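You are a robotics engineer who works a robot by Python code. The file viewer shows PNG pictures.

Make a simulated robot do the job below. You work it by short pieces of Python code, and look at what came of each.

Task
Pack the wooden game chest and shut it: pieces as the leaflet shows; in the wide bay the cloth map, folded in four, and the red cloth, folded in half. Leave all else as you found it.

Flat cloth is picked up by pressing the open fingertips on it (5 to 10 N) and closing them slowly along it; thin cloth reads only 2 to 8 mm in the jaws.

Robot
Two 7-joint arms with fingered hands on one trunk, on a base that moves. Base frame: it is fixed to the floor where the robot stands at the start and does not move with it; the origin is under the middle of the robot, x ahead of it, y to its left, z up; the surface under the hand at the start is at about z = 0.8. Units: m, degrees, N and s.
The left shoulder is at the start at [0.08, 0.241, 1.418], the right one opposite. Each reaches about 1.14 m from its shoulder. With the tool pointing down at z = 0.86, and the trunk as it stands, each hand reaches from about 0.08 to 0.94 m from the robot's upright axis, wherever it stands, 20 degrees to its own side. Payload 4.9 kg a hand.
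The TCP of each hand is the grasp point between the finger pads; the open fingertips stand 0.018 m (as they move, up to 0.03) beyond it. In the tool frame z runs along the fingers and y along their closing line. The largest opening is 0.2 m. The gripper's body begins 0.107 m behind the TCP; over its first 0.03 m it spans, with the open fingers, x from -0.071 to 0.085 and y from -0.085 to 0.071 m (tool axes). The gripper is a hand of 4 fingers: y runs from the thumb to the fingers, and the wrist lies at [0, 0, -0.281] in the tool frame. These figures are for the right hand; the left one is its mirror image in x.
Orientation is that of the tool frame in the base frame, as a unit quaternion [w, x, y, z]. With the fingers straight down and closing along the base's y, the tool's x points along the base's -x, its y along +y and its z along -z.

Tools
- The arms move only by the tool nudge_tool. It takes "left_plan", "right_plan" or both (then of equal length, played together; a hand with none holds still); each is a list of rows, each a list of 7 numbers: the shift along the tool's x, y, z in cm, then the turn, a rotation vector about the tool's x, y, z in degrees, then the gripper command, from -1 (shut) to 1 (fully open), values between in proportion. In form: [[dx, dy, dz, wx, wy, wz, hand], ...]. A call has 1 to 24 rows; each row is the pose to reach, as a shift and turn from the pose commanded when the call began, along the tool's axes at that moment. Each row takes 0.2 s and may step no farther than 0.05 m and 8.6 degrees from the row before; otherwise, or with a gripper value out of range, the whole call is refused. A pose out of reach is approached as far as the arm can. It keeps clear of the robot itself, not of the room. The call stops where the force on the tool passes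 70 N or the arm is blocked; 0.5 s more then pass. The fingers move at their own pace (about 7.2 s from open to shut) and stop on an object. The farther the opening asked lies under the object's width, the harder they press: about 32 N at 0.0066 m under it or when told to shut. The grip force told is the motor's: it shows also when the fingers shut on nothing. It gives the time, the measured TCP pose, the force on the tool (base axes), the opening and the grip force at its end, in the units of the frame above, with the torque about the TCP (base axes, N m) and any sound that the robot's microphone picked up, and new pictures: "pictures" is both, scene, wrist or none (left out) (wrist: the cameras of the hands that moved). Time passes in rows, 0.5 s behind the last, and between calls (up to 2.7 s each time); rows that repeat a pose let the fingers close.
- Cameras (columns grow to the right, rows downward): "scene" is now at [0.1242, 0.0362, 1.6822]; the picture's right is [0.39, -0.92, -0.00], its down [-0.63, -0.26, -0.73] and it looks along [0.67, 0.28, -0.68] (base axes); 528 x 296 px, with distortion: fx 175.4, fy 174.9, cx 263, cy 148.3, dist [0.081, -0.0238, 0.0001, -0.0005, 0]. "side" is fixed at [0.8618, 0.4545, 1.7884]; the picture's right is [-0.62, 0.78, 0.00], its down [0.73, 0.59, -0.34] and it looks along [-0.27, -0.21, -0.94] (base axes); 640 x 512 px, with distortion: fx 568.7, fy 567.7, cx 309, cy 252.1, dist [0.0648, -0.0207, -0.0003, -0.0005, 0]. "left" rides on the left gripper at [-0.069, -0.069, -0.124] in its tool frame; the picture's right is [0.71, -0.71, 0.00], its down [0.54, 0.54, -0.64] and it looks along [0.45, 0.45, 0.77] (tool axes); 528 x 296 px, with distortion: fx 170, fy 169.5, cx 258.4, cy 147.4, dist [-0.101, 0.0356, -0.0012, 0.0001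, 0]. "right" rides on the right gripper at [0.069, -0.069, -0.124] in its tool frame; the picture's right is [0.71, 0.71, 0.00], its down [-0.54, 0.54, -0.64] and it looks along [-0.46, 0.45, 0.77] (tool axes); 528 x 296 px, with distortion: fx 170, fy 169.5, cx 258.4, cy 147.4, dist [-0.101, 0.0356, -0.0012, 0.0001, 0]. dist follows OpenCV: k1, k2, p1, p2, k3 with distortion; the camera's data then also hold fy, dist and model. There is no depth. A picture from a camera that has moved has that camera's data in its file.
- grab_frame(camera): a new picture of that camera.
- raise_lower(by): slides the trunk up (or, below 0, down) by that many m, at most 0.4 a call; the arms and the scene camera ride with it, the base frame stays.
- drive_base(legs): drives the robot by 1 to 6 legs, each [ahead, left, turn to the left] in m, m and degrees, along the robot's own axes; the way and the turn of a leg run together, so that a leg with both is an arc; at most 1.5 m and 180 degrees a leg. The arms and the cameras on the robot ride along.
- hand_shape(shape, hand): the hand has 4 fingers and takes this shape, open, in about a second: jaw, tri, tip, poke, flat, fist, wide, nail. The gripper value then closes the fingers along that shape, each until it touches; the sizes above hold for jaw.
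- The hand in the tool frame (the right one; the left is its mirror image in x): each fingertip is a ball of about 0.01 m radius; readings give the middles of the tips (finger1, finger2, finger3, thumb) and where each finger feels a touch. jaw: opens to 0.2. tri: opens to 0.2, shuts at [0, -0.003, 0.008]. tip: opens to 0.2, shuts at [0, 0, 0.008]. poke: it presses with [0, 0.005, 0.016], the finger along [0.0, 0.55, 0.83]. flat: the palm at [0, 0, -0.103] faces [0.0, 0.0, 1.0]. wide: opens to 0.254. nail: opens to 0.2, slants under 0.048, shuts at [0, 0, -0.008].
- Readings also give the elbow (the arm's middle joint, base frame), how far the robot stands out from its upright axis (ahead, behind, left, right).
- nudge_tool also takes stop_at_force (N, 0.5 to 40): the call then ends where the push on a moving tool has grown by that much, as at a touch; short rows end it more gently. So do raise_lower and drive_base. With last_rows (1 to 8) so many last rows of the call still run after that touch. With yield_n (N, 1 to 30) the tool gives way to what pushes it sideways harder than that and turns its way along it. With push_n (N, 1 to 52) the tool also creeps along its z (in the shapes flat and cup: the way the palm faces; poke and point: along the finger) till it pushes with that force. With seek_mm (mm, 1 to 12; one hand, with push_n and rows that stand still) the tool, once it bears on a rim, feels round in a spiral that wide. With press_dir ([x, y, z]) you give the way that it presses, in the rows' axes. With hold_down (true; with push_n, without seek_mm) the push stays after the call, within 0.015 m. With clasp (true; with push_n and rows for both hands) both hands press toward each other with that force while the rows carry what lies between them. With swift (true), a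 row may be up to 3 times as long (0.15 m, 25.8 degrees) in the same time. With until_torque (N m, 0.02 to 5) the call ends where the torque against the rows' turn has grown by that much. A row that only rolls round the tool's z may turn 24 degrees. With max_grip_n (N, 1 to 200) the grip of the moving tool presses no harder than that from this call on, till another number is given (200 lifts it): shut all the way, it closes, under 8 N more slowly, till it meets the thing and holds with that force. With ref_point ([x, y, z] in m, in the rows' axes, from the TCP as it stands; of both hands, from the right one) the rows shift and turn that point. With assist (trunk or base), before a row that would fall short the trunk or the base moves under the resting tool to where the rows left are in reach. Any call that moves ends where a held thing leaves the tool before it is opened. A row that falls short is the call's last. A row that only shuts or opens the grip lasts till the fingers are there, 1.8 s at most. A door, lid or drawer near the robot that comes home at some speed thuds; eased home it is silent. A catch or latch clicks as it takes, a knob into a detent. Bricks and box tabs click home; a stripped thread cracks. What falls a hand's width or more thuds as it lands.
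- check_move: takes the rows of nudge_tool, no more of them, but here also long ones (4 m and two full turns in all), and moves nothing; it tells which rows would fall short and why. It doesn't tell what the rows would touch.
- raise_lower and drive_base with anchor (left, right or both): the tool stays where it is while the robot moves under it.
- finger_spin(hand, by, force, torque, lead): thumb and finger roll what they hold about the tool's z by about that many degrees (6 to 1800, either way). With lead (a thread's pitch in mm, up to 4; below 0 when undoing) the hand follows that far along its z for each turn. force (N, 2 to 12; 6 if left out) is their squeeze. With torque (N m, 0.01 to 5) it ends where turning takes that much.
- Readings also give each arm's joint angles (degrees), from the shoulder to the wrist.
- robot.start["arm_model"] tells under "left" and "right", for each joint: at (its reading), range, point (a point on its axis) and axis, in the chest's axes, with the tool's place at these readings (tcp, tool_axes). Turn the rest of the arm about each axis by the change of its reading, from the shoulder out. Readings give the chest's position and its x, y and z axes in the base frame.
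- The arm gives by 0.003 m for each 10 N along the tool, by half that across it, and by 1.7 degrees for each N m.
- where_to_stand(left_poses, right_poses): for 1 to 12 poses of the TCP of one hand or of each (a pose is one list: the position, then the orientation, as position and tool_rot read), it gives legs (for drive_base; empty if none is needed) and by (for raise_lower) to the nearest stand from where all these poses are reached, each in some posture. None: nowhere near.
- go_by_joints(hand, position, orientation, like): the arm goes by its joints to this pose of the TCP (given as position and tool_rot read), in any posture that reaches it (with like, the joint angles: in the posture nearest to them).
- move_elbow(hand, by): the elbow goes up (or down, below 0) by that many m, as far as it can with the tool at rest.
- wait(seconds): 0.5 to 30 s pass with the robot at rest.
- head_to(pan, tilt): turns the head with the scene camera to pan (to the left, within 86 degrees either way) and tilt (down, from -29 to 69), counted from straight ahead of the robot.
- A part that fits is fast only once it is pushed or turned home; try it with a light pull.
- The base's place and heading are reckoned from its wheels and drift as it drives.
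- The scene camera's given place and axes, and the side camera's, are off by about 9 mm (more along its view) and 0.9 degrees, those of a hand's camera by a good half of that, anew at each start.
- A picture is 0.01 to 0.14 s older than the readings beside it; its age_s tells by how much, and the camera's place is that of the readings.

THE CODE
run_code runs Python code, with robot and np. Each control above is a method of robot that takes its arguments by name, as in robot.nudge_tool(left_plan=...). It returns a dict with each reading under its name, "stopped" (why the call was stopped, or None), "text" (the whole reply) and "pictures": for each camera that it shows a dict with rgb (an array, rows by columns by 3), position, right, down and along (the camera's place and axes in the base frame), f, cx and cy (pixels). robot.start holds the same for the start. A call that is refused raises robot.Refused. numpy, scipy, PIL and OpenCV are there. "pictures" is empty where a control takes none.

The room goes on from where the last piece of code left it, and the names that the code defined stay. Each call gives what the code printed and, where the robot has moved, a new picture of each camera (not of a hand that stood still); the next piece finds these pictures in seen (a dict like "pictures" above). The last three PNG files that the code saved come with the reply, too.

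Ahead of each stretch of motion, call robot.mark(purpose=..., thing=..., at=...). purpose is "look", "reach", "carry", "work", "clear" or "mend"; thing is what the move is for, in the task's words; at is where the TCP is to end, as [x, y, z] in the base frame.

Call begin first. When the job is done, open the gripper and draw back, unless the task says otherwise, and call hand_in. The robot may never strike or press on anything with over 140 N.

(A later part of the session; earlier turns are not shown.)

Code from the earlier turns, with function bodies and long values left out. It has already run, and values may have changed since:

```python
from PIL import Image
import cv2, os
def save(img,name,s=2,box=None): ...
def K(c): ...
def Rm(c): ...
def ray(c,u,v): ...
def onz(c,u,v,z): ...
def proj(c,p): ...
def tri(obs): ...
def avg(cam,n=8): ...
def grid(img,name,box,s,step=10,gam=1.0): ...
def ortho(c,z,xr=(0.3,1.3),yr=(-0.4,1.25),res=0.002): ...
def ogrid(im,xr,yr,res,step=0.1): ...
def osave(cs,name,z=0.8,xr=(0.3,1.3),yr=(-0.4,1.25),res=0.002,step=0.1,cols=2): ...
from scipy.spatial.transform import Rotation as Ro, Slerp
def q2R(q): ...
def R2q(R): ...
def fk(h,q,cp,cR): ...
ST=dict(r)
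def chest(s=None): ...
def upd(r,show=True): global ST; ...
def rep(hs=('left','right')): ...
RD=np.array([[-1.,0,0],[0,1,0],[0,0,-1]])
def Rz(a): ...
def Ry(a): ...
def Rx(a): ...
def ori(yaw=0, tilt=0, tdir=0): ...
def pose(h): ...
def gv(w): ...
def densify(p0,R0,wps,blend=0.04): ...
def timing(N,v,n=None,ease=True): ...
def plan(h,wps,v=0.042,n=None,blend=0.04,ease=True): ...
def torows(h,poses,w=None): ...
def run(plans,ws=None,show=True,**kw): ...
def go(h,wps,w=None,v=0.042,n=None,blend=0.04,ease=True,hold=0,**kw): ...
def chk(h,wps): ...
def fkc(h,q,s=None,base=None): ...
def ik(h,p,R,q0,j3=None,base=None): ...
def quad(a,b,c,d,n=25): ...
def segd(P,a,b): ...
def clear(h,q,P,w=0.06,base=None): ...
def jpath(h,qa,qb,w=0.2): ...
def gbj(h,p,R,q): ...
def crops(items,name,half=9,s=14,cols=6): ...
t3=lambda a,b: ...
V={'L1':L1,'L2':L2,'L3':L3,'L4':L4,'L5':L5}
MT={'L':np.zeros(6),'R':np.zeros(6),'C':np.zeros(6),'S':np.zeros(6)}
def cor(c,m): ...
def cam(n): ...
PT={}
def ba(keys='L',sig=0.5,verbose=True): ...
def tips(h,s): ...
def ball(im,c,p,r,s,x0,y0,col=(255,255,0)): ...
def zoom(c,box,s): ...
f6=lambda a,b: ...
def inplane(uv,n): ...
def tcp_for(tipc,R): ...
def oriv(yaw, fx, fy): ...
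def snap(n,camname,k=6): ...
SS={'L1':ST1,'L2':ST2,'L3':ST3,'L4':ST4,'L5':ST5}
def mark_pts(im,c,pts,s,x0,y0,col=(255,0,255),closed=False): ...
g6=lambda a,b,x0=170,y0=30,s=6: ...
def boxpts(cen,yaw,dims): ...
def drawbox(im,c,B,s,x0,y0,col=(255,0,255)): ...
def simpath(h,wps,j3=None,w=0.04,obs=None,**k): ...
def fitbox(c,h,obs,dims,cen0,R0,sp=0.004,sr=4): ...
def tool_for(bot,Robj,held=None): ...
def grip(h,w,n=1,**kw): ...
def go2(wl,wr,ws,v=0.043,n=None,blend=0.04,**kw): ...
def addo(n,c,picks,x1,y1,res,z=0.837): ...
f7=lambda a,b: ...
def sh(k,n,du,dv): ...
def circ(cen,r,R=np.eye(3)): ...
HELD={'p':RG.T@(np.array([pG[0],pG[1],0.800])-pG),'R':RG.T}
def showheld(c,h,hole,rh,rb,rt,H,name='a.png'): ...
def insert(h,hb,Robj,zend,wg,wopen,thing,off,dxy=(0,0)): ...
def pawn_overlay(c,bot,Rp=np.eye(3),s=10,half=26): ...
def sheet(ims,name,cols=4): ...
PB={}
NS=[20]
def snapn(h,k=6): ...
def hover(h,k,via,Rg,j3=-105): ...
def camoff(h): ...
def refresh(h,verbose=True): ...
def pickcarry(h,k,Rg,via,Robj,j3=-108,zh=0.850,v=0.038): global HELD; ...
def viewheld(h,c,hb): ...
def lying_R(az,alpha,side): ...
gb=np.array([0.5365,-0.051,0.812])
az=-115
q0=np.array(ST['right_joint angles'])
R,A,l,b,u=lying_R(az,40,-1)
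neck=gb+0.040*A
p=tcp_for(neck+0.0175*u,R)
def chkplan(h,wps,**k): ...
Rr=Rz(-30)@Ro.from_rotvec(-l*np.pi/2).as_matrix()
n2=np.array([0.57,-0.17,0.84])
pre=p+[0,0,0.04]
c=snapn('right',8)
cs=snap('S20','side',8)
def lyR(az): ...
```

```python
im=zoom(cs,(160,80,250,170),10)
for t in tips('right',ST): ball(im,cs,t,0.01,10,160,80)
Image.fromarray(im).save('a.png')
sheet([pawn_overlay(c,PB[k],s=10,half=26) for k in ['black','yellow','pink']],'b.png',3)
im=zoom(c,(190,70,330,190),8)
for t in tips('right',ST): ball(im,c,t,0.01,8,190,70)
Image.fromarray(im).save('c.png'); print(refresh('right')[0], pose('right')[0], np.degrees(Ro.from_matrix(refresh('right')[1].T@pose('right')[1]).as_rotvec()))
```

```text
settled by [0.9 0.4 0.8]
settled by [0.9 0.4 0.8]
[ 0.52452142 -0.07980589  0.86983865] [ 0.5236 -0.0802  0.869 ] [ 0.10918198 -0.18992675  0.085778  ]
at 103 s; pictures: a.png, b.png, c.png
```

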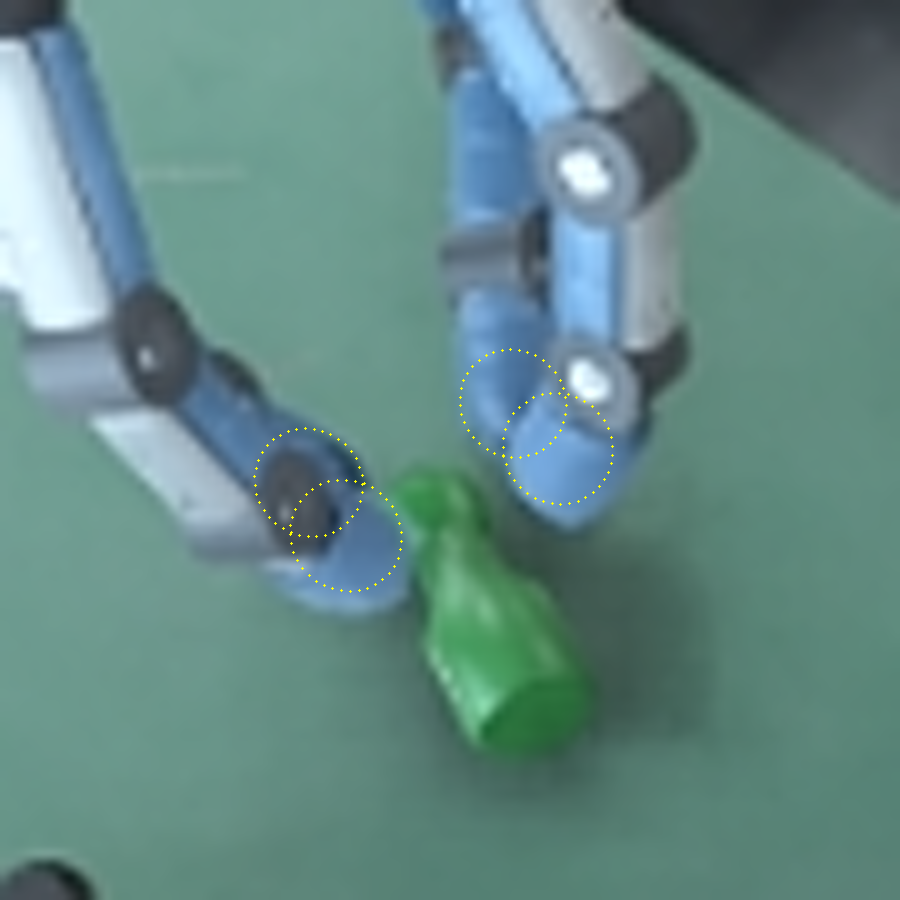

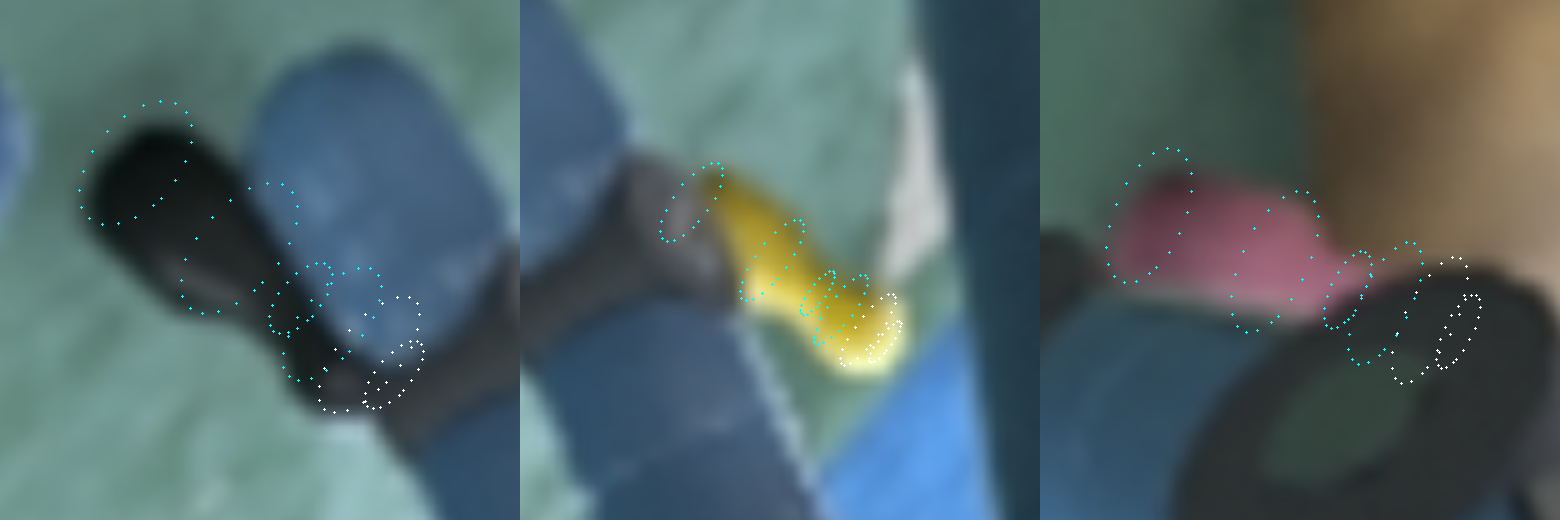

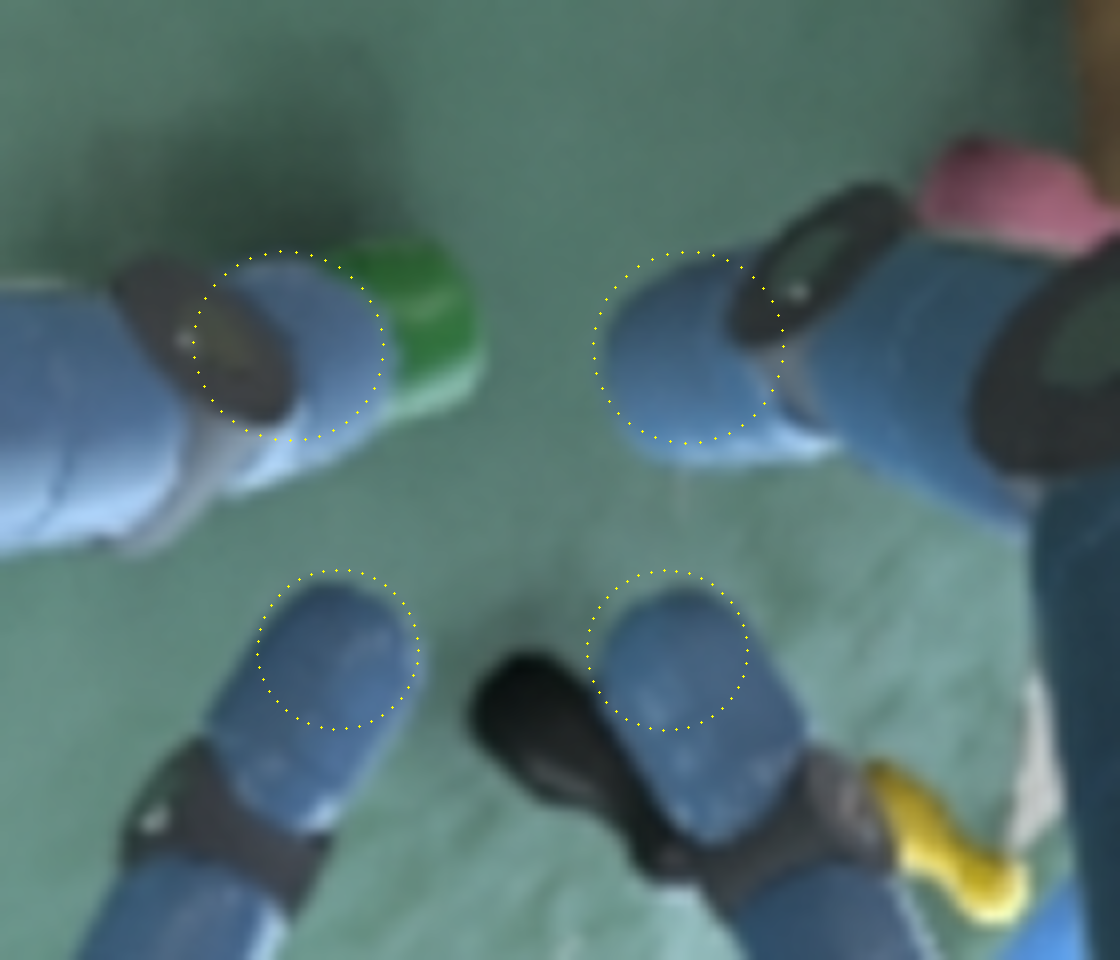

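```python
def camT(h,c0,s=None):
    s=s or ST; p=np.array(s[h+'_position']); R=q2R(s[h+'_tool_rot']); sx=-1 if h=='left' else 1
    d=dict(c0); d['position']=p+R@MO[h][0]; M=R@MO[h][1]; d['right'],d['down'],d['along']=M[:,0],M[:,1],M[:,2]; return cor(d,MT[h[0].upper()])
MO={}
for h in ['left','right']:
    os_=[];Rs=[]
    for n in V:
        if n[0]==h[0].upper() and n in SS:
            s=SS[n]; R=q2R(s[h+'_tool_rot']); os_.append(R.T@(V[n]['position']-np.array(s[h+'_position']))); U,_,Vt=np.linalg.svd(R.T@Rm(V[n])); Rs.append(U@Vt)
    MO[h]=(np.mean(os_,0),Ro.from_matrix(Rs).mean().as_matrix()); print(h,MO[h][0].round(4),np.std(os_,0).round(4),(np.array(os_[-1])-MO[h][0]).round(4),np.degrees((Ro.from_matrix(MO[h][1].T@Rs[-1])).as_rotvec()).round(2))
c2=camT('right',V['R%d'%NS[0]])
print(tri([(c2,243.5,110.1),(cs,213,151)]),tri([(c,243.5,110.1),(cs,213,151)]))
print(onz(cs,213,151,0.812),onz(cs,202.3,129.3,0.811))
print(proj(c2,tips('right',ST)).round(1),proj(c,tips('right',ST)).round(1))
```

```text
left [-0.0688 -0.0691 -0.1236] [0.0003 0.0002 0.0001] [ 0.0003  0.     -0.0002] [ 0.   -0.07 -0.03]
right [ 0.069  -0.0698 -0.1233] [0.0003 0.0003 0.0001] [-0.0006  0.001  -0.0002] [-0.11  0.22  0.05]
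(array([ 0.53720879, -0.05187508,  0.81326082]), [array([ 0.3, -1.5]), array([-0.9, -0.1])]) (array([ 0.53797859, -0.05167237,  0.81466955]), [array([ 0.4, -2. ]), array([-1.2, -0.2])])
[ 0.53588098 -0.05093599  0.812     ] [ 0.51226769 -0.10041821  0.811     ]
[[276.5 114.7]
 [273.8 152.1]
 [232.8 152. ]
 [226.8 114.5]] [[275.5 113.1]
 [272.9 150.8]
 [231.8 150.7]
 [225.7 112.9]]
at 103 s; pictures: none, as the robot has not moved
```

```python
az=-116; gb=np.array([0.537,-0.0516,0.812])
R,A,l,b,u=lying_R(az,40,-1); neck=gb+0.0395*A
low=neck+0.002*A; low[2]=0.8108
p=tcp_for(low+0.0205*u,R)
r=go('right',[(p,R)],w=0.040,v=0.010,stop_at_force=6)
print(p,tips('right',ST).round(4),r.get('right_touch'))
r=grip('right',0.022,3,max_grip_n=8); print(tips('right',ST).round(4),ST['right_fingertips'])
c=snapn('right',8); cs=snap('S21','side',8); c=camT('right',V['R%d'%NS[0]])
sheet([pawn_overlay(c,gb,lyR(az),s=8,half=45),pawn_overlay(cs,gb,lyR(az),s=12,half=30)],'a.png',2)
```

```text
t 105.6 stopped: None base [0.1309, 0.1988, -0.3] chest [0.1385, 0.1977, 1.4168]
right [0.5228, -0.0791, 0.8309] [-0.058, 0.545, 0.766, 0.336] F [1.2, -2.9, 2.9] w 0.0399 g 0.1 q [98.0, 75.5, -141.2, 124.1, 72.7, -25.4, 4.0] elb [0.178, -0.468, 1.274]
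['right_touch: [-, -, -, [-0.0057, -0.0301, 0.0191]]']
[ 0.5234375  -0.07940724  0.8301055 ] [[ 0.5127 -0.0506  0.8383]
 [ 0.5507 -0.069   0.8383]
 [ 0.5369 -0.0973  0.8118]
 [ 0.4995 -0.0798  0.8115]] [None, None, None, [-0.0057, -0.0301, 0.0191]]
grip right 0.0266 4.0 [0.5231, -0.0789, 0.8303] F [1.7, -2.4, 0.5] None [None, None, [-0.0149, -0.0048, 0.0078], [-0.0055, -0.016, 0.0076]] []
[[ 0.5175 -0.0642  0.8341]
 [ 0.5371 -0.0741  0.8329]
 [ 0.5341 -0.0901  0.8163]
 [ 0.5069 -0.0793  0.8159]] [[0.0157, -0.0005, 0.004], [-0.0006, 0.0143, 0.0047], [-0.0197, 0.0013, 0.0073], [-0.0004, -0.0207, 0.0063]]
at 107 s; pictures: scene, right, side, a.png
```

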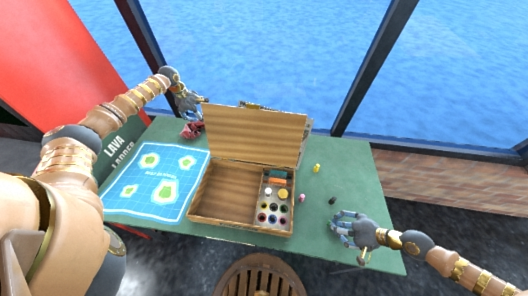

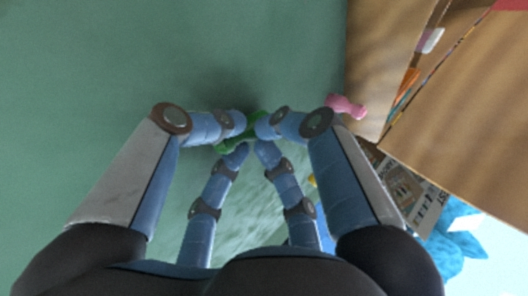

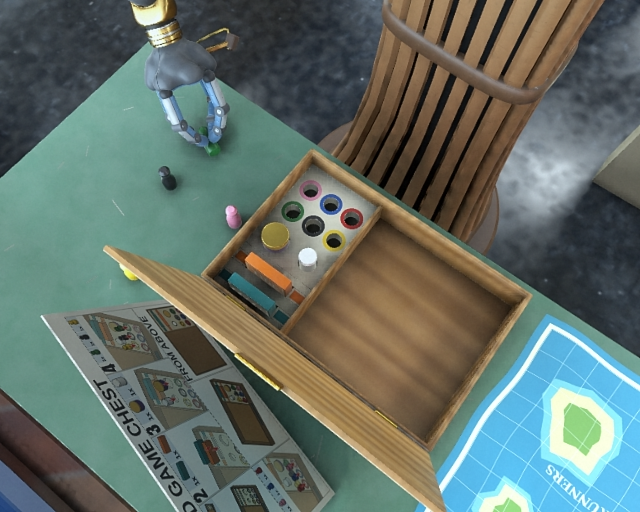

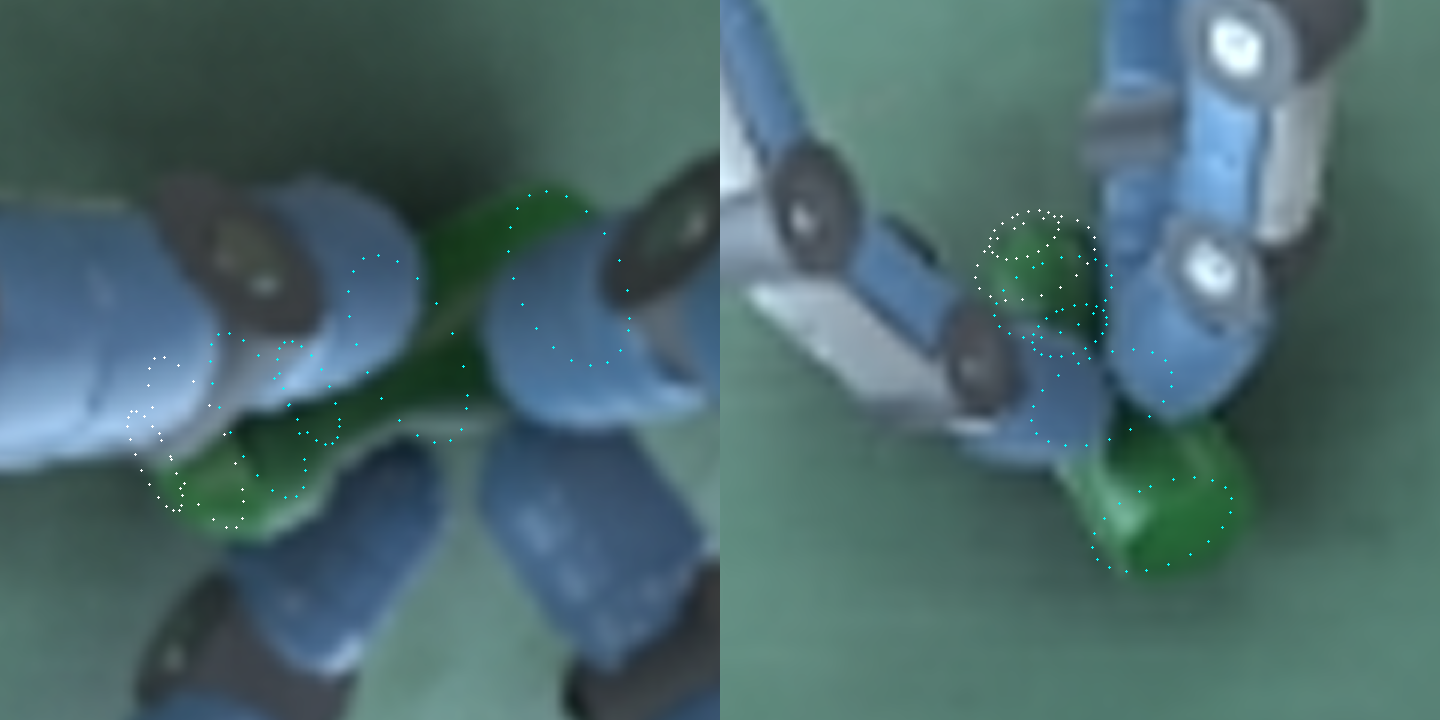

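```python
pG,RG=pose('right')
r=go('right',[(pG+[0,0,0.03],RG)],w=0.022,v=0.012)
c=snapn('right',8); cs=snap('S22','side',8); c=camT('right',V['R%d'%NS[0]])
T=tips('right',ST); pin=(T[2]+T[3])/2; print(pin)
Rp=Ro.from_rotvec(-l*np.radians(5)).as_matrix()@lyR(az); bot=pin-Rp@[0,0,0.0395]
sheet([pawn_overlay(c,bot,Rp,s=8,half=45),pawn_overlay(cs,bot,Rp,s=12,half=30)],'a.png',2)
```

```text
t 108.8 stopped: None base [0.1309, 0.1988, -0.3] chest [0.1387, 0.1977, 1.4167]
right [0.5227, -0.0796, 0.8602] [-0.058, 0.545, 0.766, 0.336] F [1.0, -1.3, -0.2] w 0.027 g 6.8 q [98.8, 77.8, -139.4, 127.6, 72.8, -26.8, 6.0] elb [0.172, -0.473, 1.292]
['right_touch: [-, -, [-0.0159, -0.0053, 0.0069], [-0.0065, -0.0161, 0.0073]]']
[ 0.52030023 -0.08521267  0.84637641]
at 109 s; pictures: scene, right, side, a.png
```

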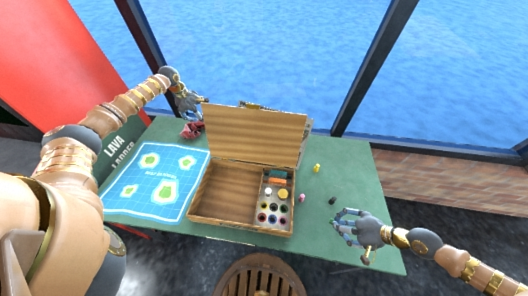

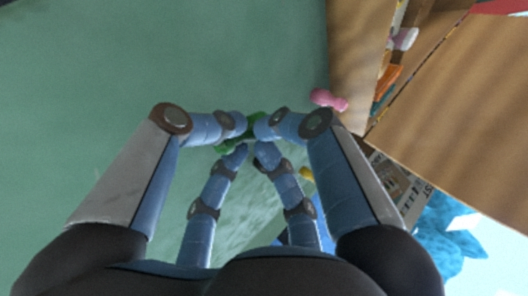

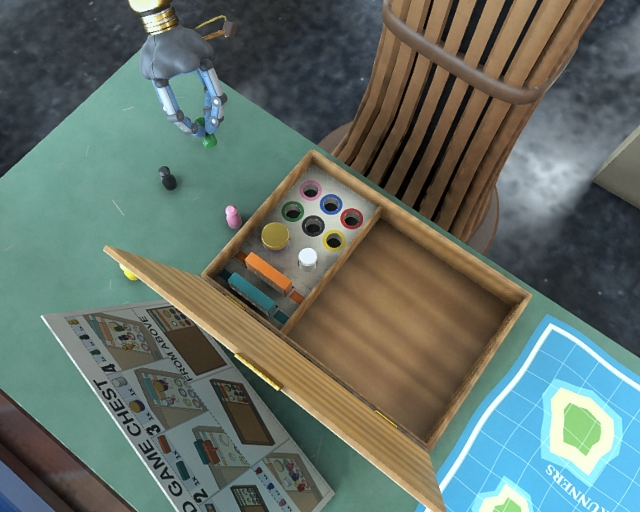

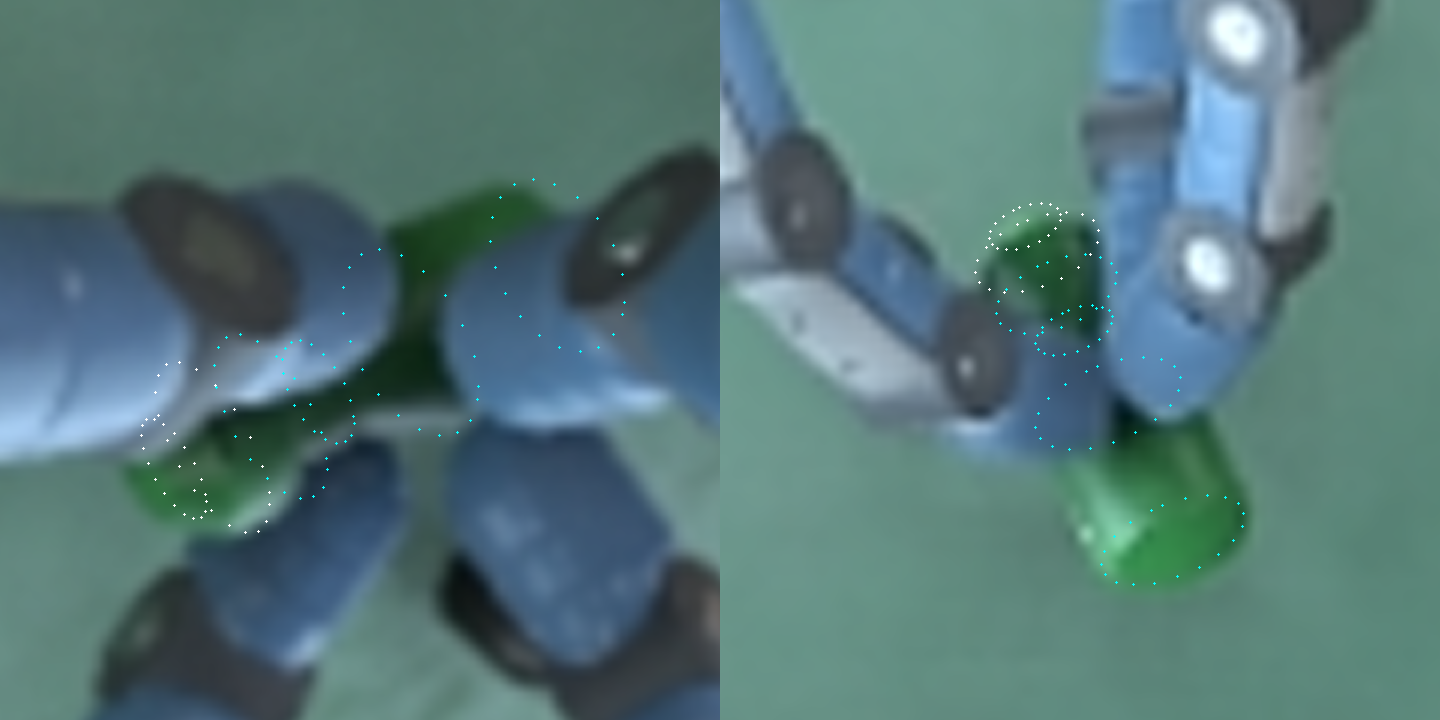

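```python
p0,R0_=pose('right'); pin0=pin.copy()
def standpose(f,neckpos,yaw=-50,ang=86):
    Rr=Rz(yaw*f)@Ro.from_rotvec(-l*np.radians(ang*f)).as_matrix(); return np.array(neckpos)+Rr@(p0-pin0),Rr@R0_
n2=np.array([0.555,-0.205,0.848])
wps=[standpose(0.2,[0.527,-0.11,0.868]),standpose(0.5,[0.54,-0.15,0.875]),standpose(0.8,[0.55,-0.19,0.868]),standpose(1,n2)]
chkplan('right',wps,v=0.036)
r=go('right',wps,w=0.022,v=0.036,blend=0.03)
c=snapn('right',8); cs=snap('S23','side',8); cc=snap('C23','scene',8); c=camT('right',V['R%d'%NS[0]])
T=tips('right',ST); pin=(T[2]+T[3])/2; print(T.round(4))
bot=pin-[0,0,0.0395]
sheet([pawn_overlay(c,bot,s=8,half=45),pawn_overlay(cs,bot,s=12,half=30)],'a.png',2)
```

```text
18 every row is in reach
right fingertips at the last pose, as now bent (base frame): [[0.57, -0.19, 0.833], [0.575, -0.209, 0.834], [0.558, -0.219, 0.848], [0.551, -0.19, 0.849]]
t 112.8 stopped: None base [0.1309, 0.1988, -0.3] chest [0.1409, 0.1982, 1.4169]
right [0.5685, -0.2005, 0.8432] [-0.106, 0.802, 0.451, -0.376] F [-0.8, -0.6, 4.4] w 0.0269 g 7.9 q [55.9, 71.0, -120.0, 88.9, 90.1, -102.2, 71.4] elb [0.475, -0.369, 1.252]
['right_touch: [-, -, [-0.0149, -0.0048, 0.0071], [-0.0061, -0.0164, 0.0078]]']
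[[ 0.5704 -0.1904  0.8348]
 [ 0.5755 -0.2081  0.8351]
 [ 0.5581 -0.2183  0.8475]
 [ 0.5509 -0.1902  0.8483]]
at 113 s; pictures: scene, right, side, a.png
```

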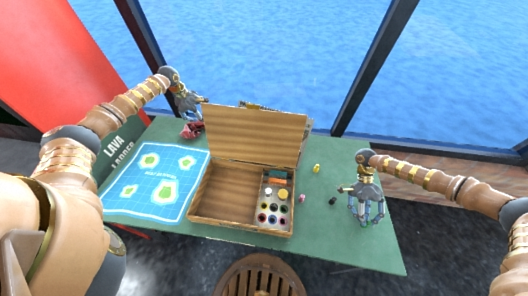

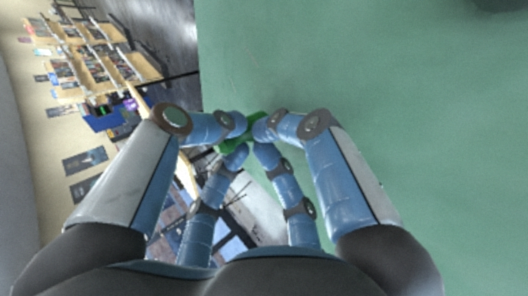

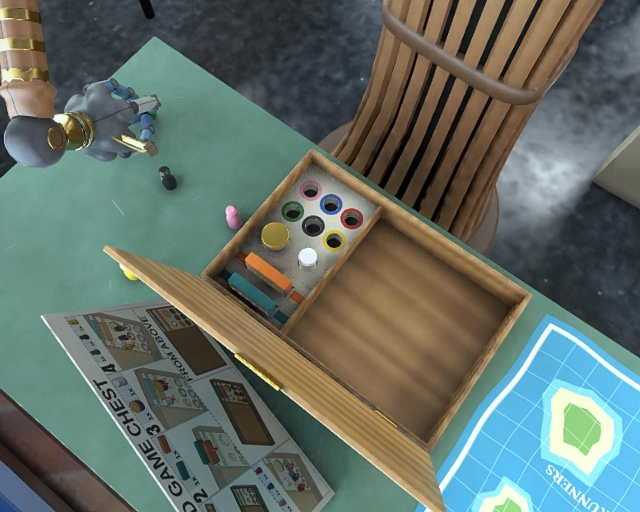

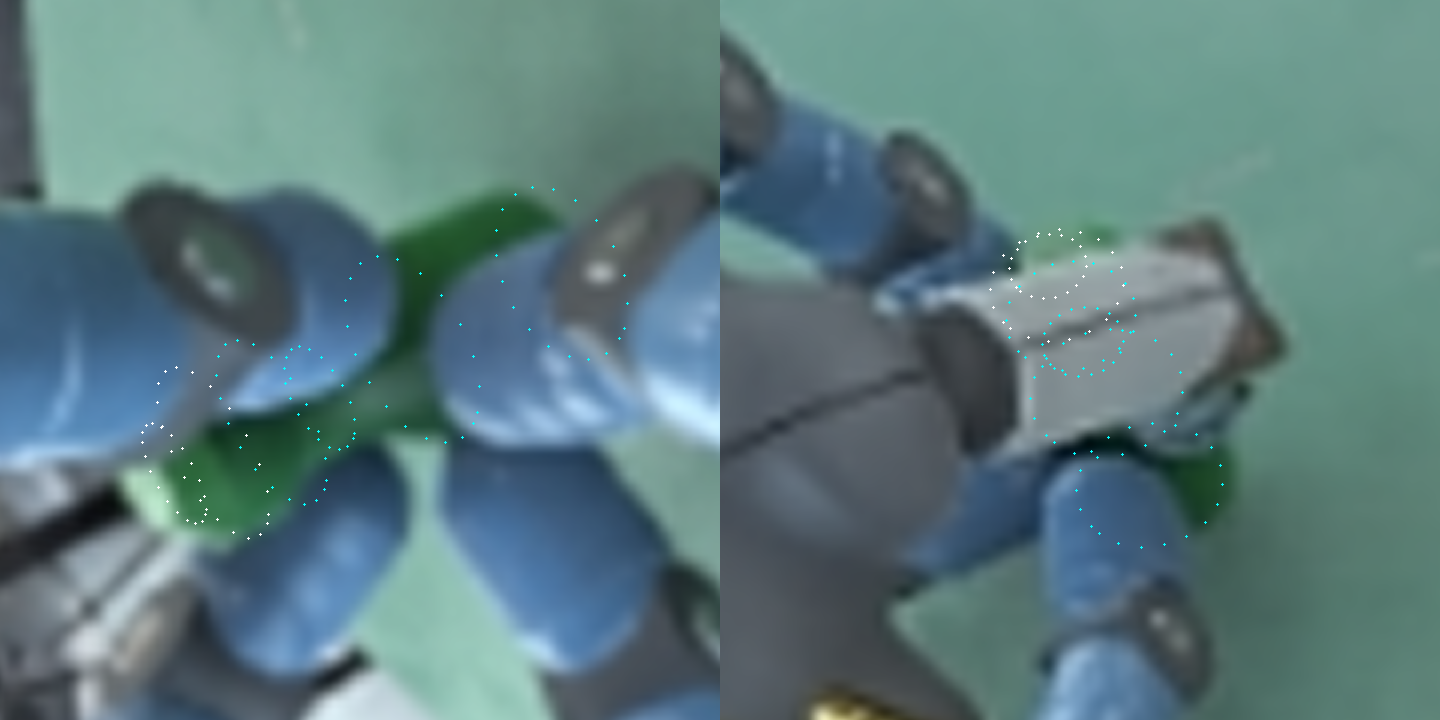

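```python
p,R=pose('right')
r=go('right',[(p+[0,0,-0.0095],R)],w=0.022,v=0.003,stop_at_force=5)
r=grip('right',0.052,2)
c=snapn('right',8); cs=snap('S24','side',8); c=camT('right',V['R%d'%NS[0]])
bot=np.array([pin[0],pin[1],0.8]); print(bot)
sheet([pawn_overlay(c,bot,s=8,half=45),pawn_overlay(cs,bot,s=12,half=30)],'a.png',2)
```

```text
t 114.1 stopped: None base [0.1309, 0.1988, -0.3] chest [0.1407, 0.1982, 1.4169]
right [0.5688, -0.2006, 0.8335] [-0.106, 0.803, 0.452, -0.375] F [-0.5, -1.1, 4.5] w 0.0269 g 7.8 q [55.6, 70.3, -120.3, 87.8, 89.4, -101.7, 70.8] elb [0.475, -0.366, 1.246]
['right_touch: [-, -, [-0.0151, -0.0048, 0.0071], [-0.0054, -0.0164, 0.0072]]']
grip right 0.0513 0.0 [0.569, -0.2008, 0.8339] F [-0.4, -1.5, 6.0] None [[0.0422, 0.0057, 0.0133], None, None, None] []
[ 0.55451987 -0.20427063  0.8       ]
at 116 s; pictures: scene, right, side, a.png
```

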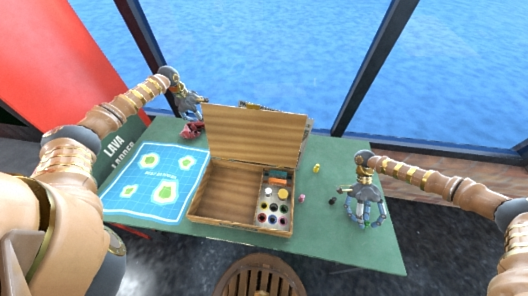

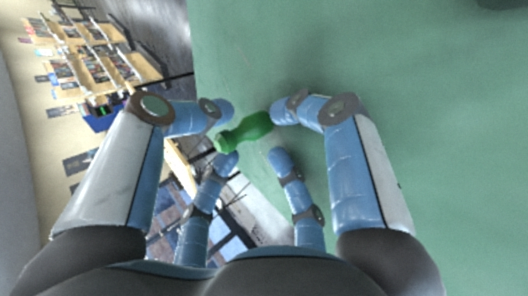

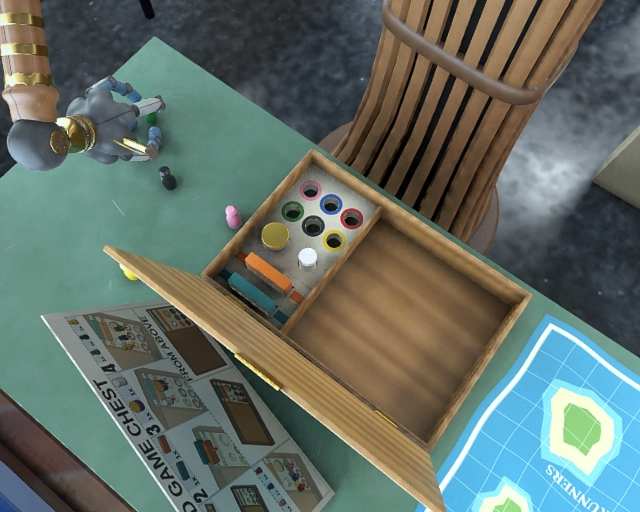

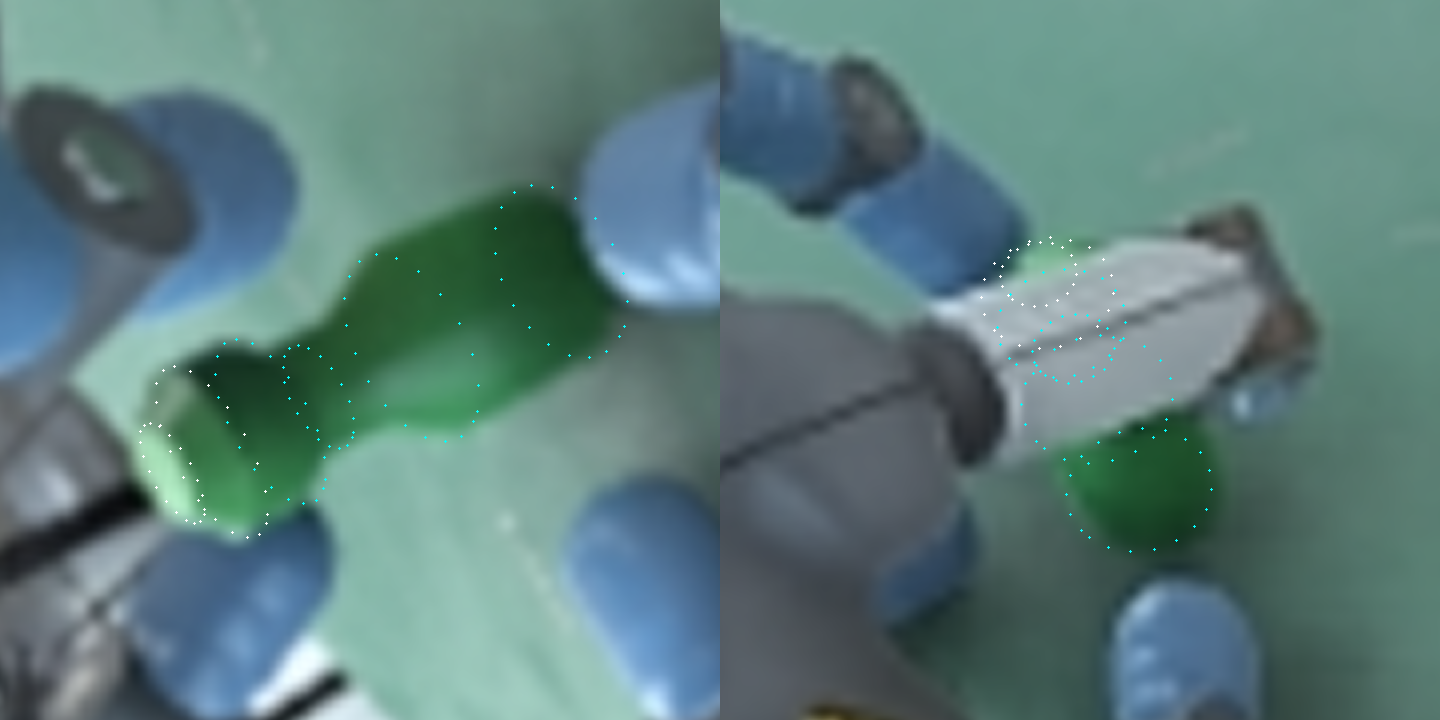

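```python
PROF=[(0,0.012),(0.026,0.0122),(0.040,0.0065),(0.052,0.0106),(0.060,0.006)]
PB['green']=np.array([0.554,-0.2043,0.8]); b=PB['green']
p,R=pose('right'); Rv=ori(-118); pg=tcp_for([b[0],b[1],0.8395],Rv)
ps=plan('right',[(p+[0,0,0.003],R),(pg,Rv)],v=0.036,blend=0.003)
F=np.array(ST['right_fingertips']); zs=np.linspace(0,0.06,31); rs=np.interp(zs,[a for a,_ in PROF],[a for _,a in PROF])
print([round(min(min(np.hypot(np.linalg.norm(t[:2]-b[:2])-rs,t[2]-0.8-zs))-0.01 for t in pp+F@RR.T),4) for pp,RR,_ in ps])
r=run({'right':ps},{'right':0.052})
c=snapn('right',6); c=camT('right',V['R%d'%NS[0]]); Image.fromarray(pawn_overlay(c,b,s=10,half=40)).save('a.png')
```

```text
[np.float64(0.0062), np.float64(0.0078), np.float64(0.0094), np.float64(0.0111), np.float64(0.0127), np.float64(0.0142), np.float64(0.0151), np.float64(0.0156), np.float64(0.0158)]
t 118.3 stopped: None base [0.1309, 0.1988, -0.3] chest [0.1394, 0.1977, 1.4169]
right [0.5541, -0.2045, 0.8477] [-0.001, 0.858, 0.514, 0.0] F [0.5, -0.2, 0.5] w 0.0512 g 0.1 q [87.3, 75.1, -125.1, 125.0, 56.1, -71.9, 76.0] elb [0.266, -0.468, 1.279]
at 118 s; pictures: scene, right, side, a.png
```

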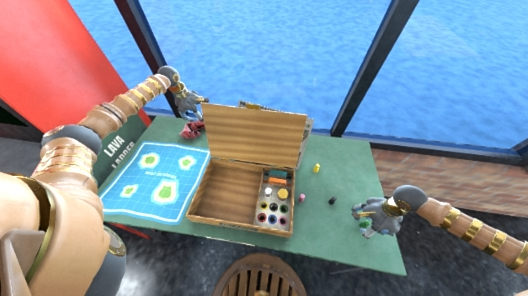

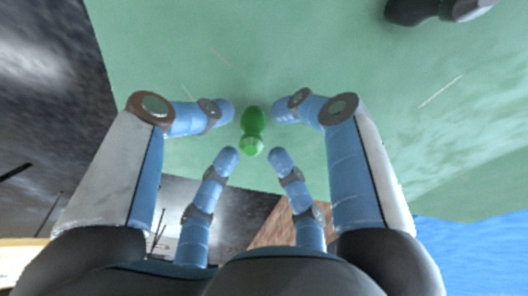

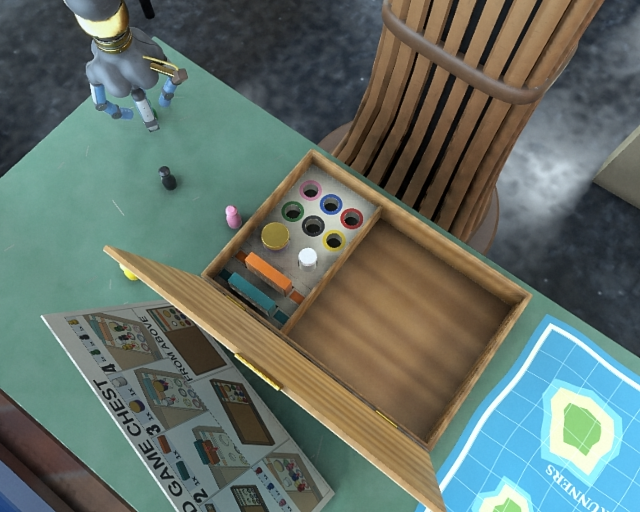

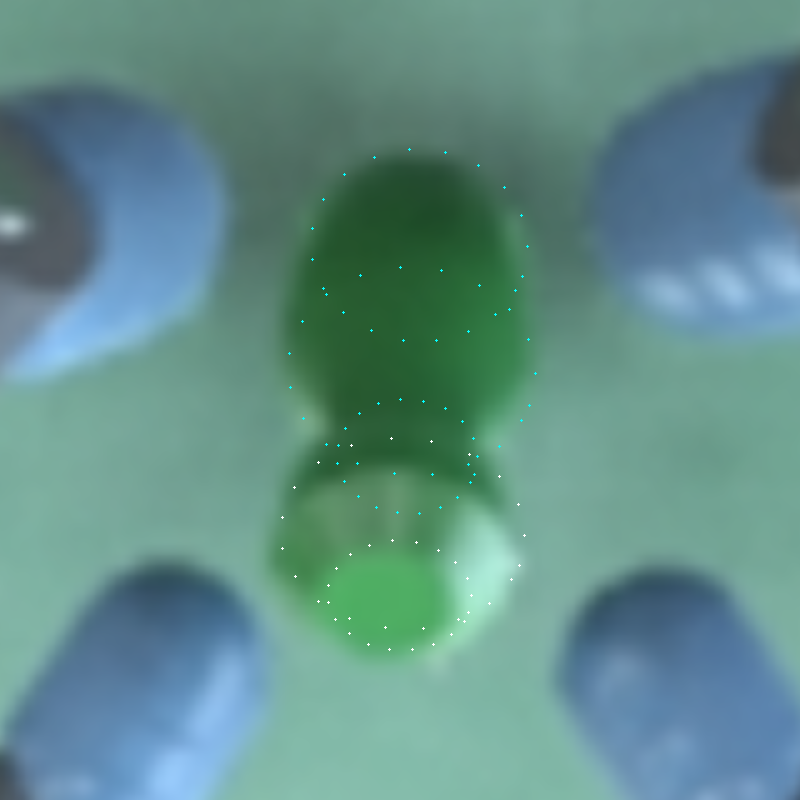

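```python
def gripcarry(h,k,via,Robj,j3=-108,zh=0.850,v=0.038,yawadd=0):
    global HELD
    b=PB[k]
    r=grip(h,0.004,3,max_grip_n=8); print(ST[h+'_fingertips'])
    pG,RG=pose(h)
    HELD={'p':np.array([0,0,0.006+0.0395]),'R':RD.T@Rz(-yawadd)}
    hb=PT['h_'+k]; pH,RH=tool_for([hb[0],hb[1],zh],Robj)
    wps=via(pG,RG,pH,RH)+[(pH,RH)]
    if not(ST[h+'_grip_force']>4 and r.get(h+'_touch') and all(t is not None for t in r[h+'_touch'])): print('no grip'); return
    simpath(h,wps,j3,w=0.025,blend=0.02)
    robot.mark(purpose="carry",thing=k+" pawn",at=[float(x) for x in pH-[0,0,0.023]])
    r=go(h,wps,w=0.004,v=v,blend=0.02); c=snapn(h,8); c=camT(h,V[h[0].upper()+str(NS[0])]); viewheld(h,c,hb); return c
Rv=ori(-45); chk('right',[([0.55,-0.1,0.95],ori(-80)),([0.548,0.168,0.95],Rx(-12)@Rv),([0.548,0.168,0.872],Rx(-12)@Rv)])
c=gripcarry('right','green',lambda pG,RG,pH,RH:[(pG+[0,0.003,0.05],RG),([0.55,-0.06,0.945],ori(-75)),([0.548,0.09,0.95],RH),([pH[0],pH[1],0.945],RH)],Rx(-12),yawadd=-45,j3=-115)
```

```text
every row is in reach
right fingertips at the last pose, as now bent (base frame): [[0.522, 0.191, 0.858], [0.572, 0.191, 0.859], [0.572, 0.142, 0.869], [0.522, 0.142, 0.869]]
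grip right 0.0084 7.8 [0.5542, -0.2047, 0.8476] F [0.3, -0.6, 0.9] None [[0.0076, 0.0009, 0.0074], [-0.0003, 0.0105, 0.0074], [-0.0071, 0.0026, 0.0087], [-0.0003, -0.004, 0.0082]] []
[[0.0141, -0.0005, 0.0085], [-0.0001, 0.0175, 0.0084], [-0.0147, -0.0001, 0.0076], [-0.0002, -0.0126, 0.0088]]
16 rows; end q [  21.   73. -115.  121.   66.  -90.   61.] {}
t 124.8 stopped: None base [0.1309, 0.1988, -0.3] chest [0.1407, 0.2002, 1.4172]
right [0.547, 0.1692, 0.8942] [0.04, 0.379, 0.92, -0.097] F [-1.2, 0.6, 2.7] w 0.0072 g 8.0 q [22.0, 73.3, -115.5, 121.9, 64.9, -90.1, 60.9] elb [0.619, -0.169, 1.272]
['right_touch: [[0.0065, 0.0015, 0.0082], [-0.0002, 0.0108, 0.0081], [-0.007, 0.002, 0.0074], [-0.0006, -0.0043, 0.0081]]']
bottom [0.547  0.1597 0.8497] hole [0.5478 0.1588 0.8387]
at 125 s; pictures: scene, right, side, a.png
```

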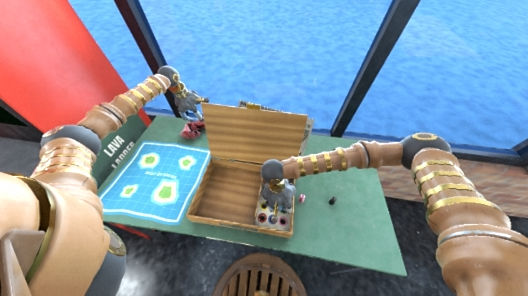

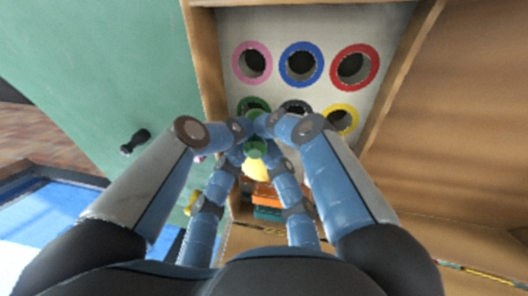

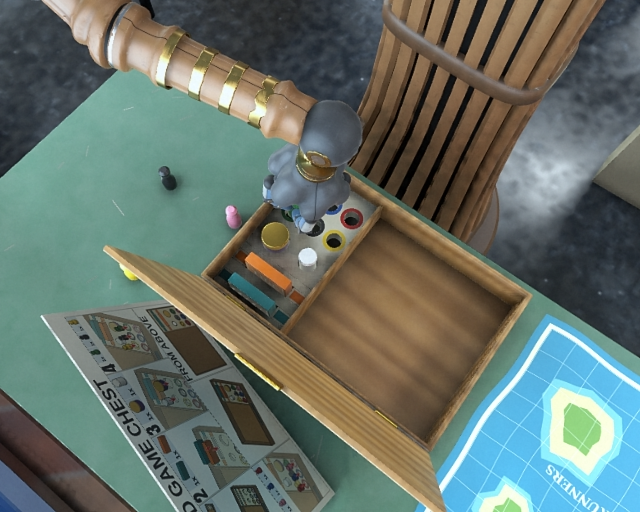

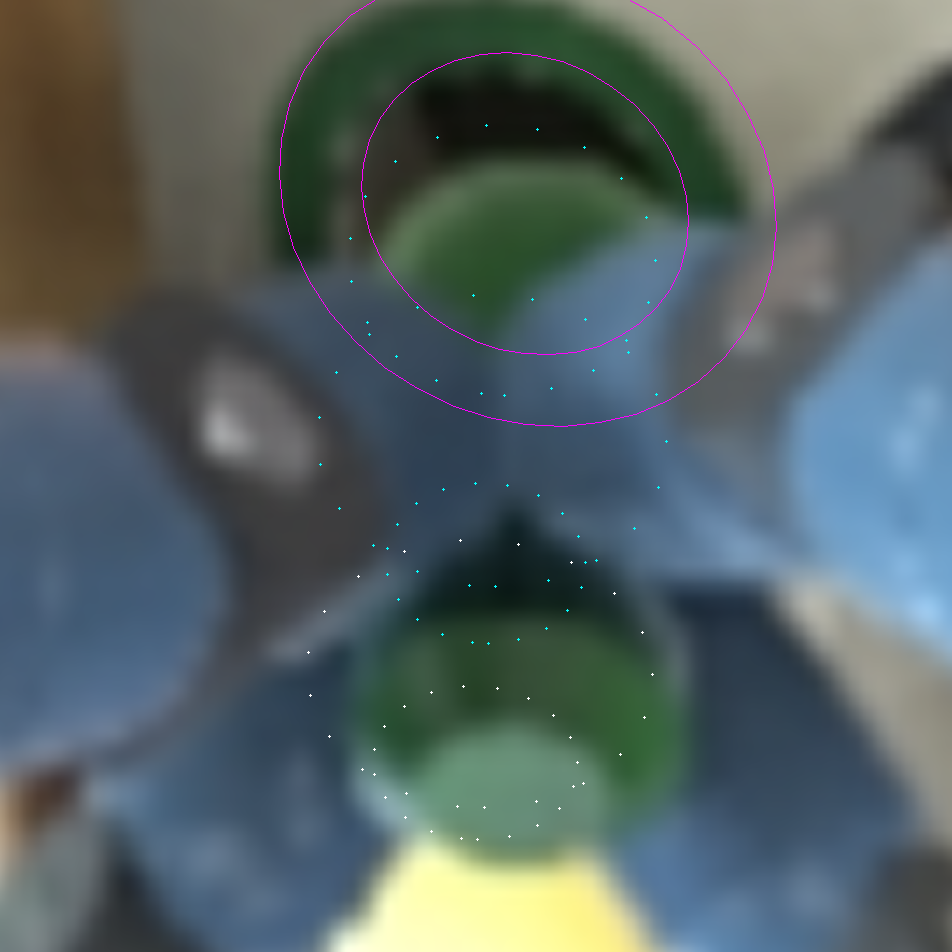

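```python
def ringoff(c,keys,z=0.8387,rr=0.0208):
    # shift of the coloured rings' outer edges in this view against their known places
    img=cv2.GaussianBlur(c['rgb'].astype(np.float32),(0,0),0.5); out={}
    th=np.linspace(0,2*np.pi,48,endpoint=False); D=np.stack([np.cos(th),np.sin(th),0*th],1)
    def samp(P):
        uv=proj(c,P).astype(np.float32); return cv2.remap(img,uv[:,:1],uv[:,1:],cv2.INTER_LINEAR,borderMode=cv2.BORDER_REPLICATE)[:,0]
    for k in keys:
        h=PT['h_'+k].copy(); h[2]=z; best=(-1,)
        for dx in np.arange(-4,4.1,.5)*1e-3:
            for dy in np.arange(-4,4.1,.5)*1e-3:
                o=h+[dx,dy,0]; sc=np.linalg.norm(samp(o+D*(rr+.001))-samp(o+D*(rr-.001)),axis=1).mean()
                if sc>best[0]: best=(sc,dx,dy)
        out[k]=np.round([best[1]*1e3,best[2]*1e3,best[0]],1)
    return out
print(ringoff(c,['pink','blue','red','green','yellow']))
def held_from_touch(h,zb=0.0388):
    T=np.array(ST[h+'_touch']); return np.array([(T[0,0]+T[2,0])/2,(T[1,1]+T[3,1])/2,T[:,2].mean()+zb])
HELD['p']=held_from_touch('right'); print(HELD['p'])
viewheld('right',c,PT['h_green'])
```

```text
{'pink': array([ 3., -2., 34.]), 'blue': array([  2. ,  -2. , 130.2]), 'red': array([  2. ,  -2. , 124.4]), 'green': array([ 2. , -1.5, 42.3]), 'yellow': array([ 1. , -2. , 38.3])}
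[-0.00025  0.00325  0.04675]
bottom [0.5495 0.1615 0.848 ] hole [0.5478 0.1588 0.8387]
at 125 s; pictures: a.png
```

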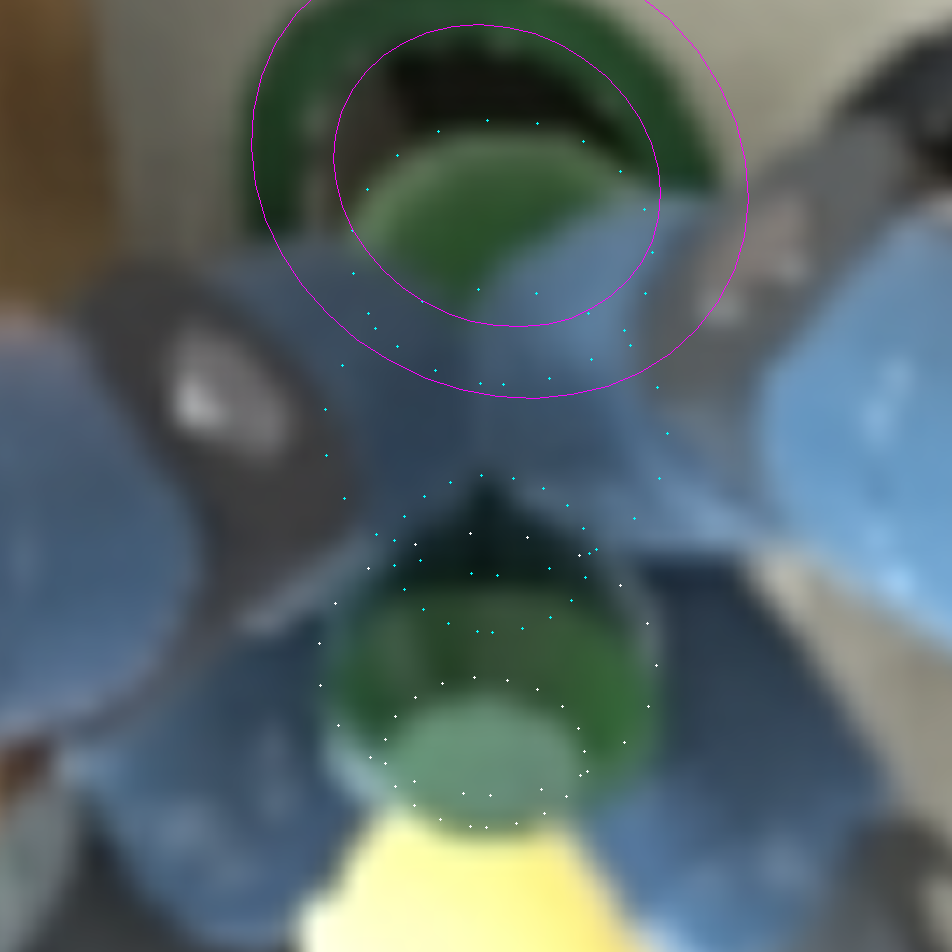

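```python
def insertpawn(h,k,tgt,Robj,zend,dxy=(0,0),wopen=0.032):
    p0,_=tool_for([tgt[0],tgt[1],0.846],Robj); p1,R1_=tool_for([tgt[0],tgt[1],0.839],Robj); p2,_=tool_for([tgt[0]+dxy[0],tgt[1]+dxy[1],zend],Robj)
    r=go(h,[(p0,R1_),(p1,R1_),(p2,R1_)],w=0.004,v=0.0045,blend=0.002,stop_at_force=5); print('aim',p2.round(4))
    if abs(ST[h+'_position'][2]-p2[2])<0.003:
        p,R=pose(h); robot.mark(purpose="clear",thing=k+" pawn",at=[float(x) for x in p+[0,0,0.05]])
        r=grip(h,wopen,2)
    c=snapn(h,6); c=camT(h,V[h[0].upper()+str(NS[0])]); Image.fromarray(pawn_overlay(c,[tgt[0],tgt[1],0.812],s=10,half=45)).save('a.png')
insertpawn('right','green',(0.549,0.1569),Rx(-12),0.8275,(0,-0.0007))
```

```text
t 126.7 stopped: None base [0.1309, 0.1987, -0.3] chest [0.1407, 0.2, 1.4172]
right [0.5464, 0.1634, 0.8735] [0.04, 0.383, 0.918, -0.098] F [-0.9, -0.8, 2.9] w 0.0075 g 8.2 q [22.6, 72.0, -117.4, 120.6, 62.9, -89.0, 60.5] elb [0.614, -0.173, 1.261]
['right_touch: [[0.0071, 0.002, 0.009], [0.0002, 0.0105, 0.008], [-0.0067, 0.0024, 0.0074], [-0.0001, -0.0047, 0.0078]]']
aim [0.5465 0.1638 0.8737]
grip right 0.031 0.2 [0.5464, 0.1641, 0.8738] F [-0.8, 0.0, 2.7] None None []
at 128 s; pictures: scene, right, side, a.png
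```

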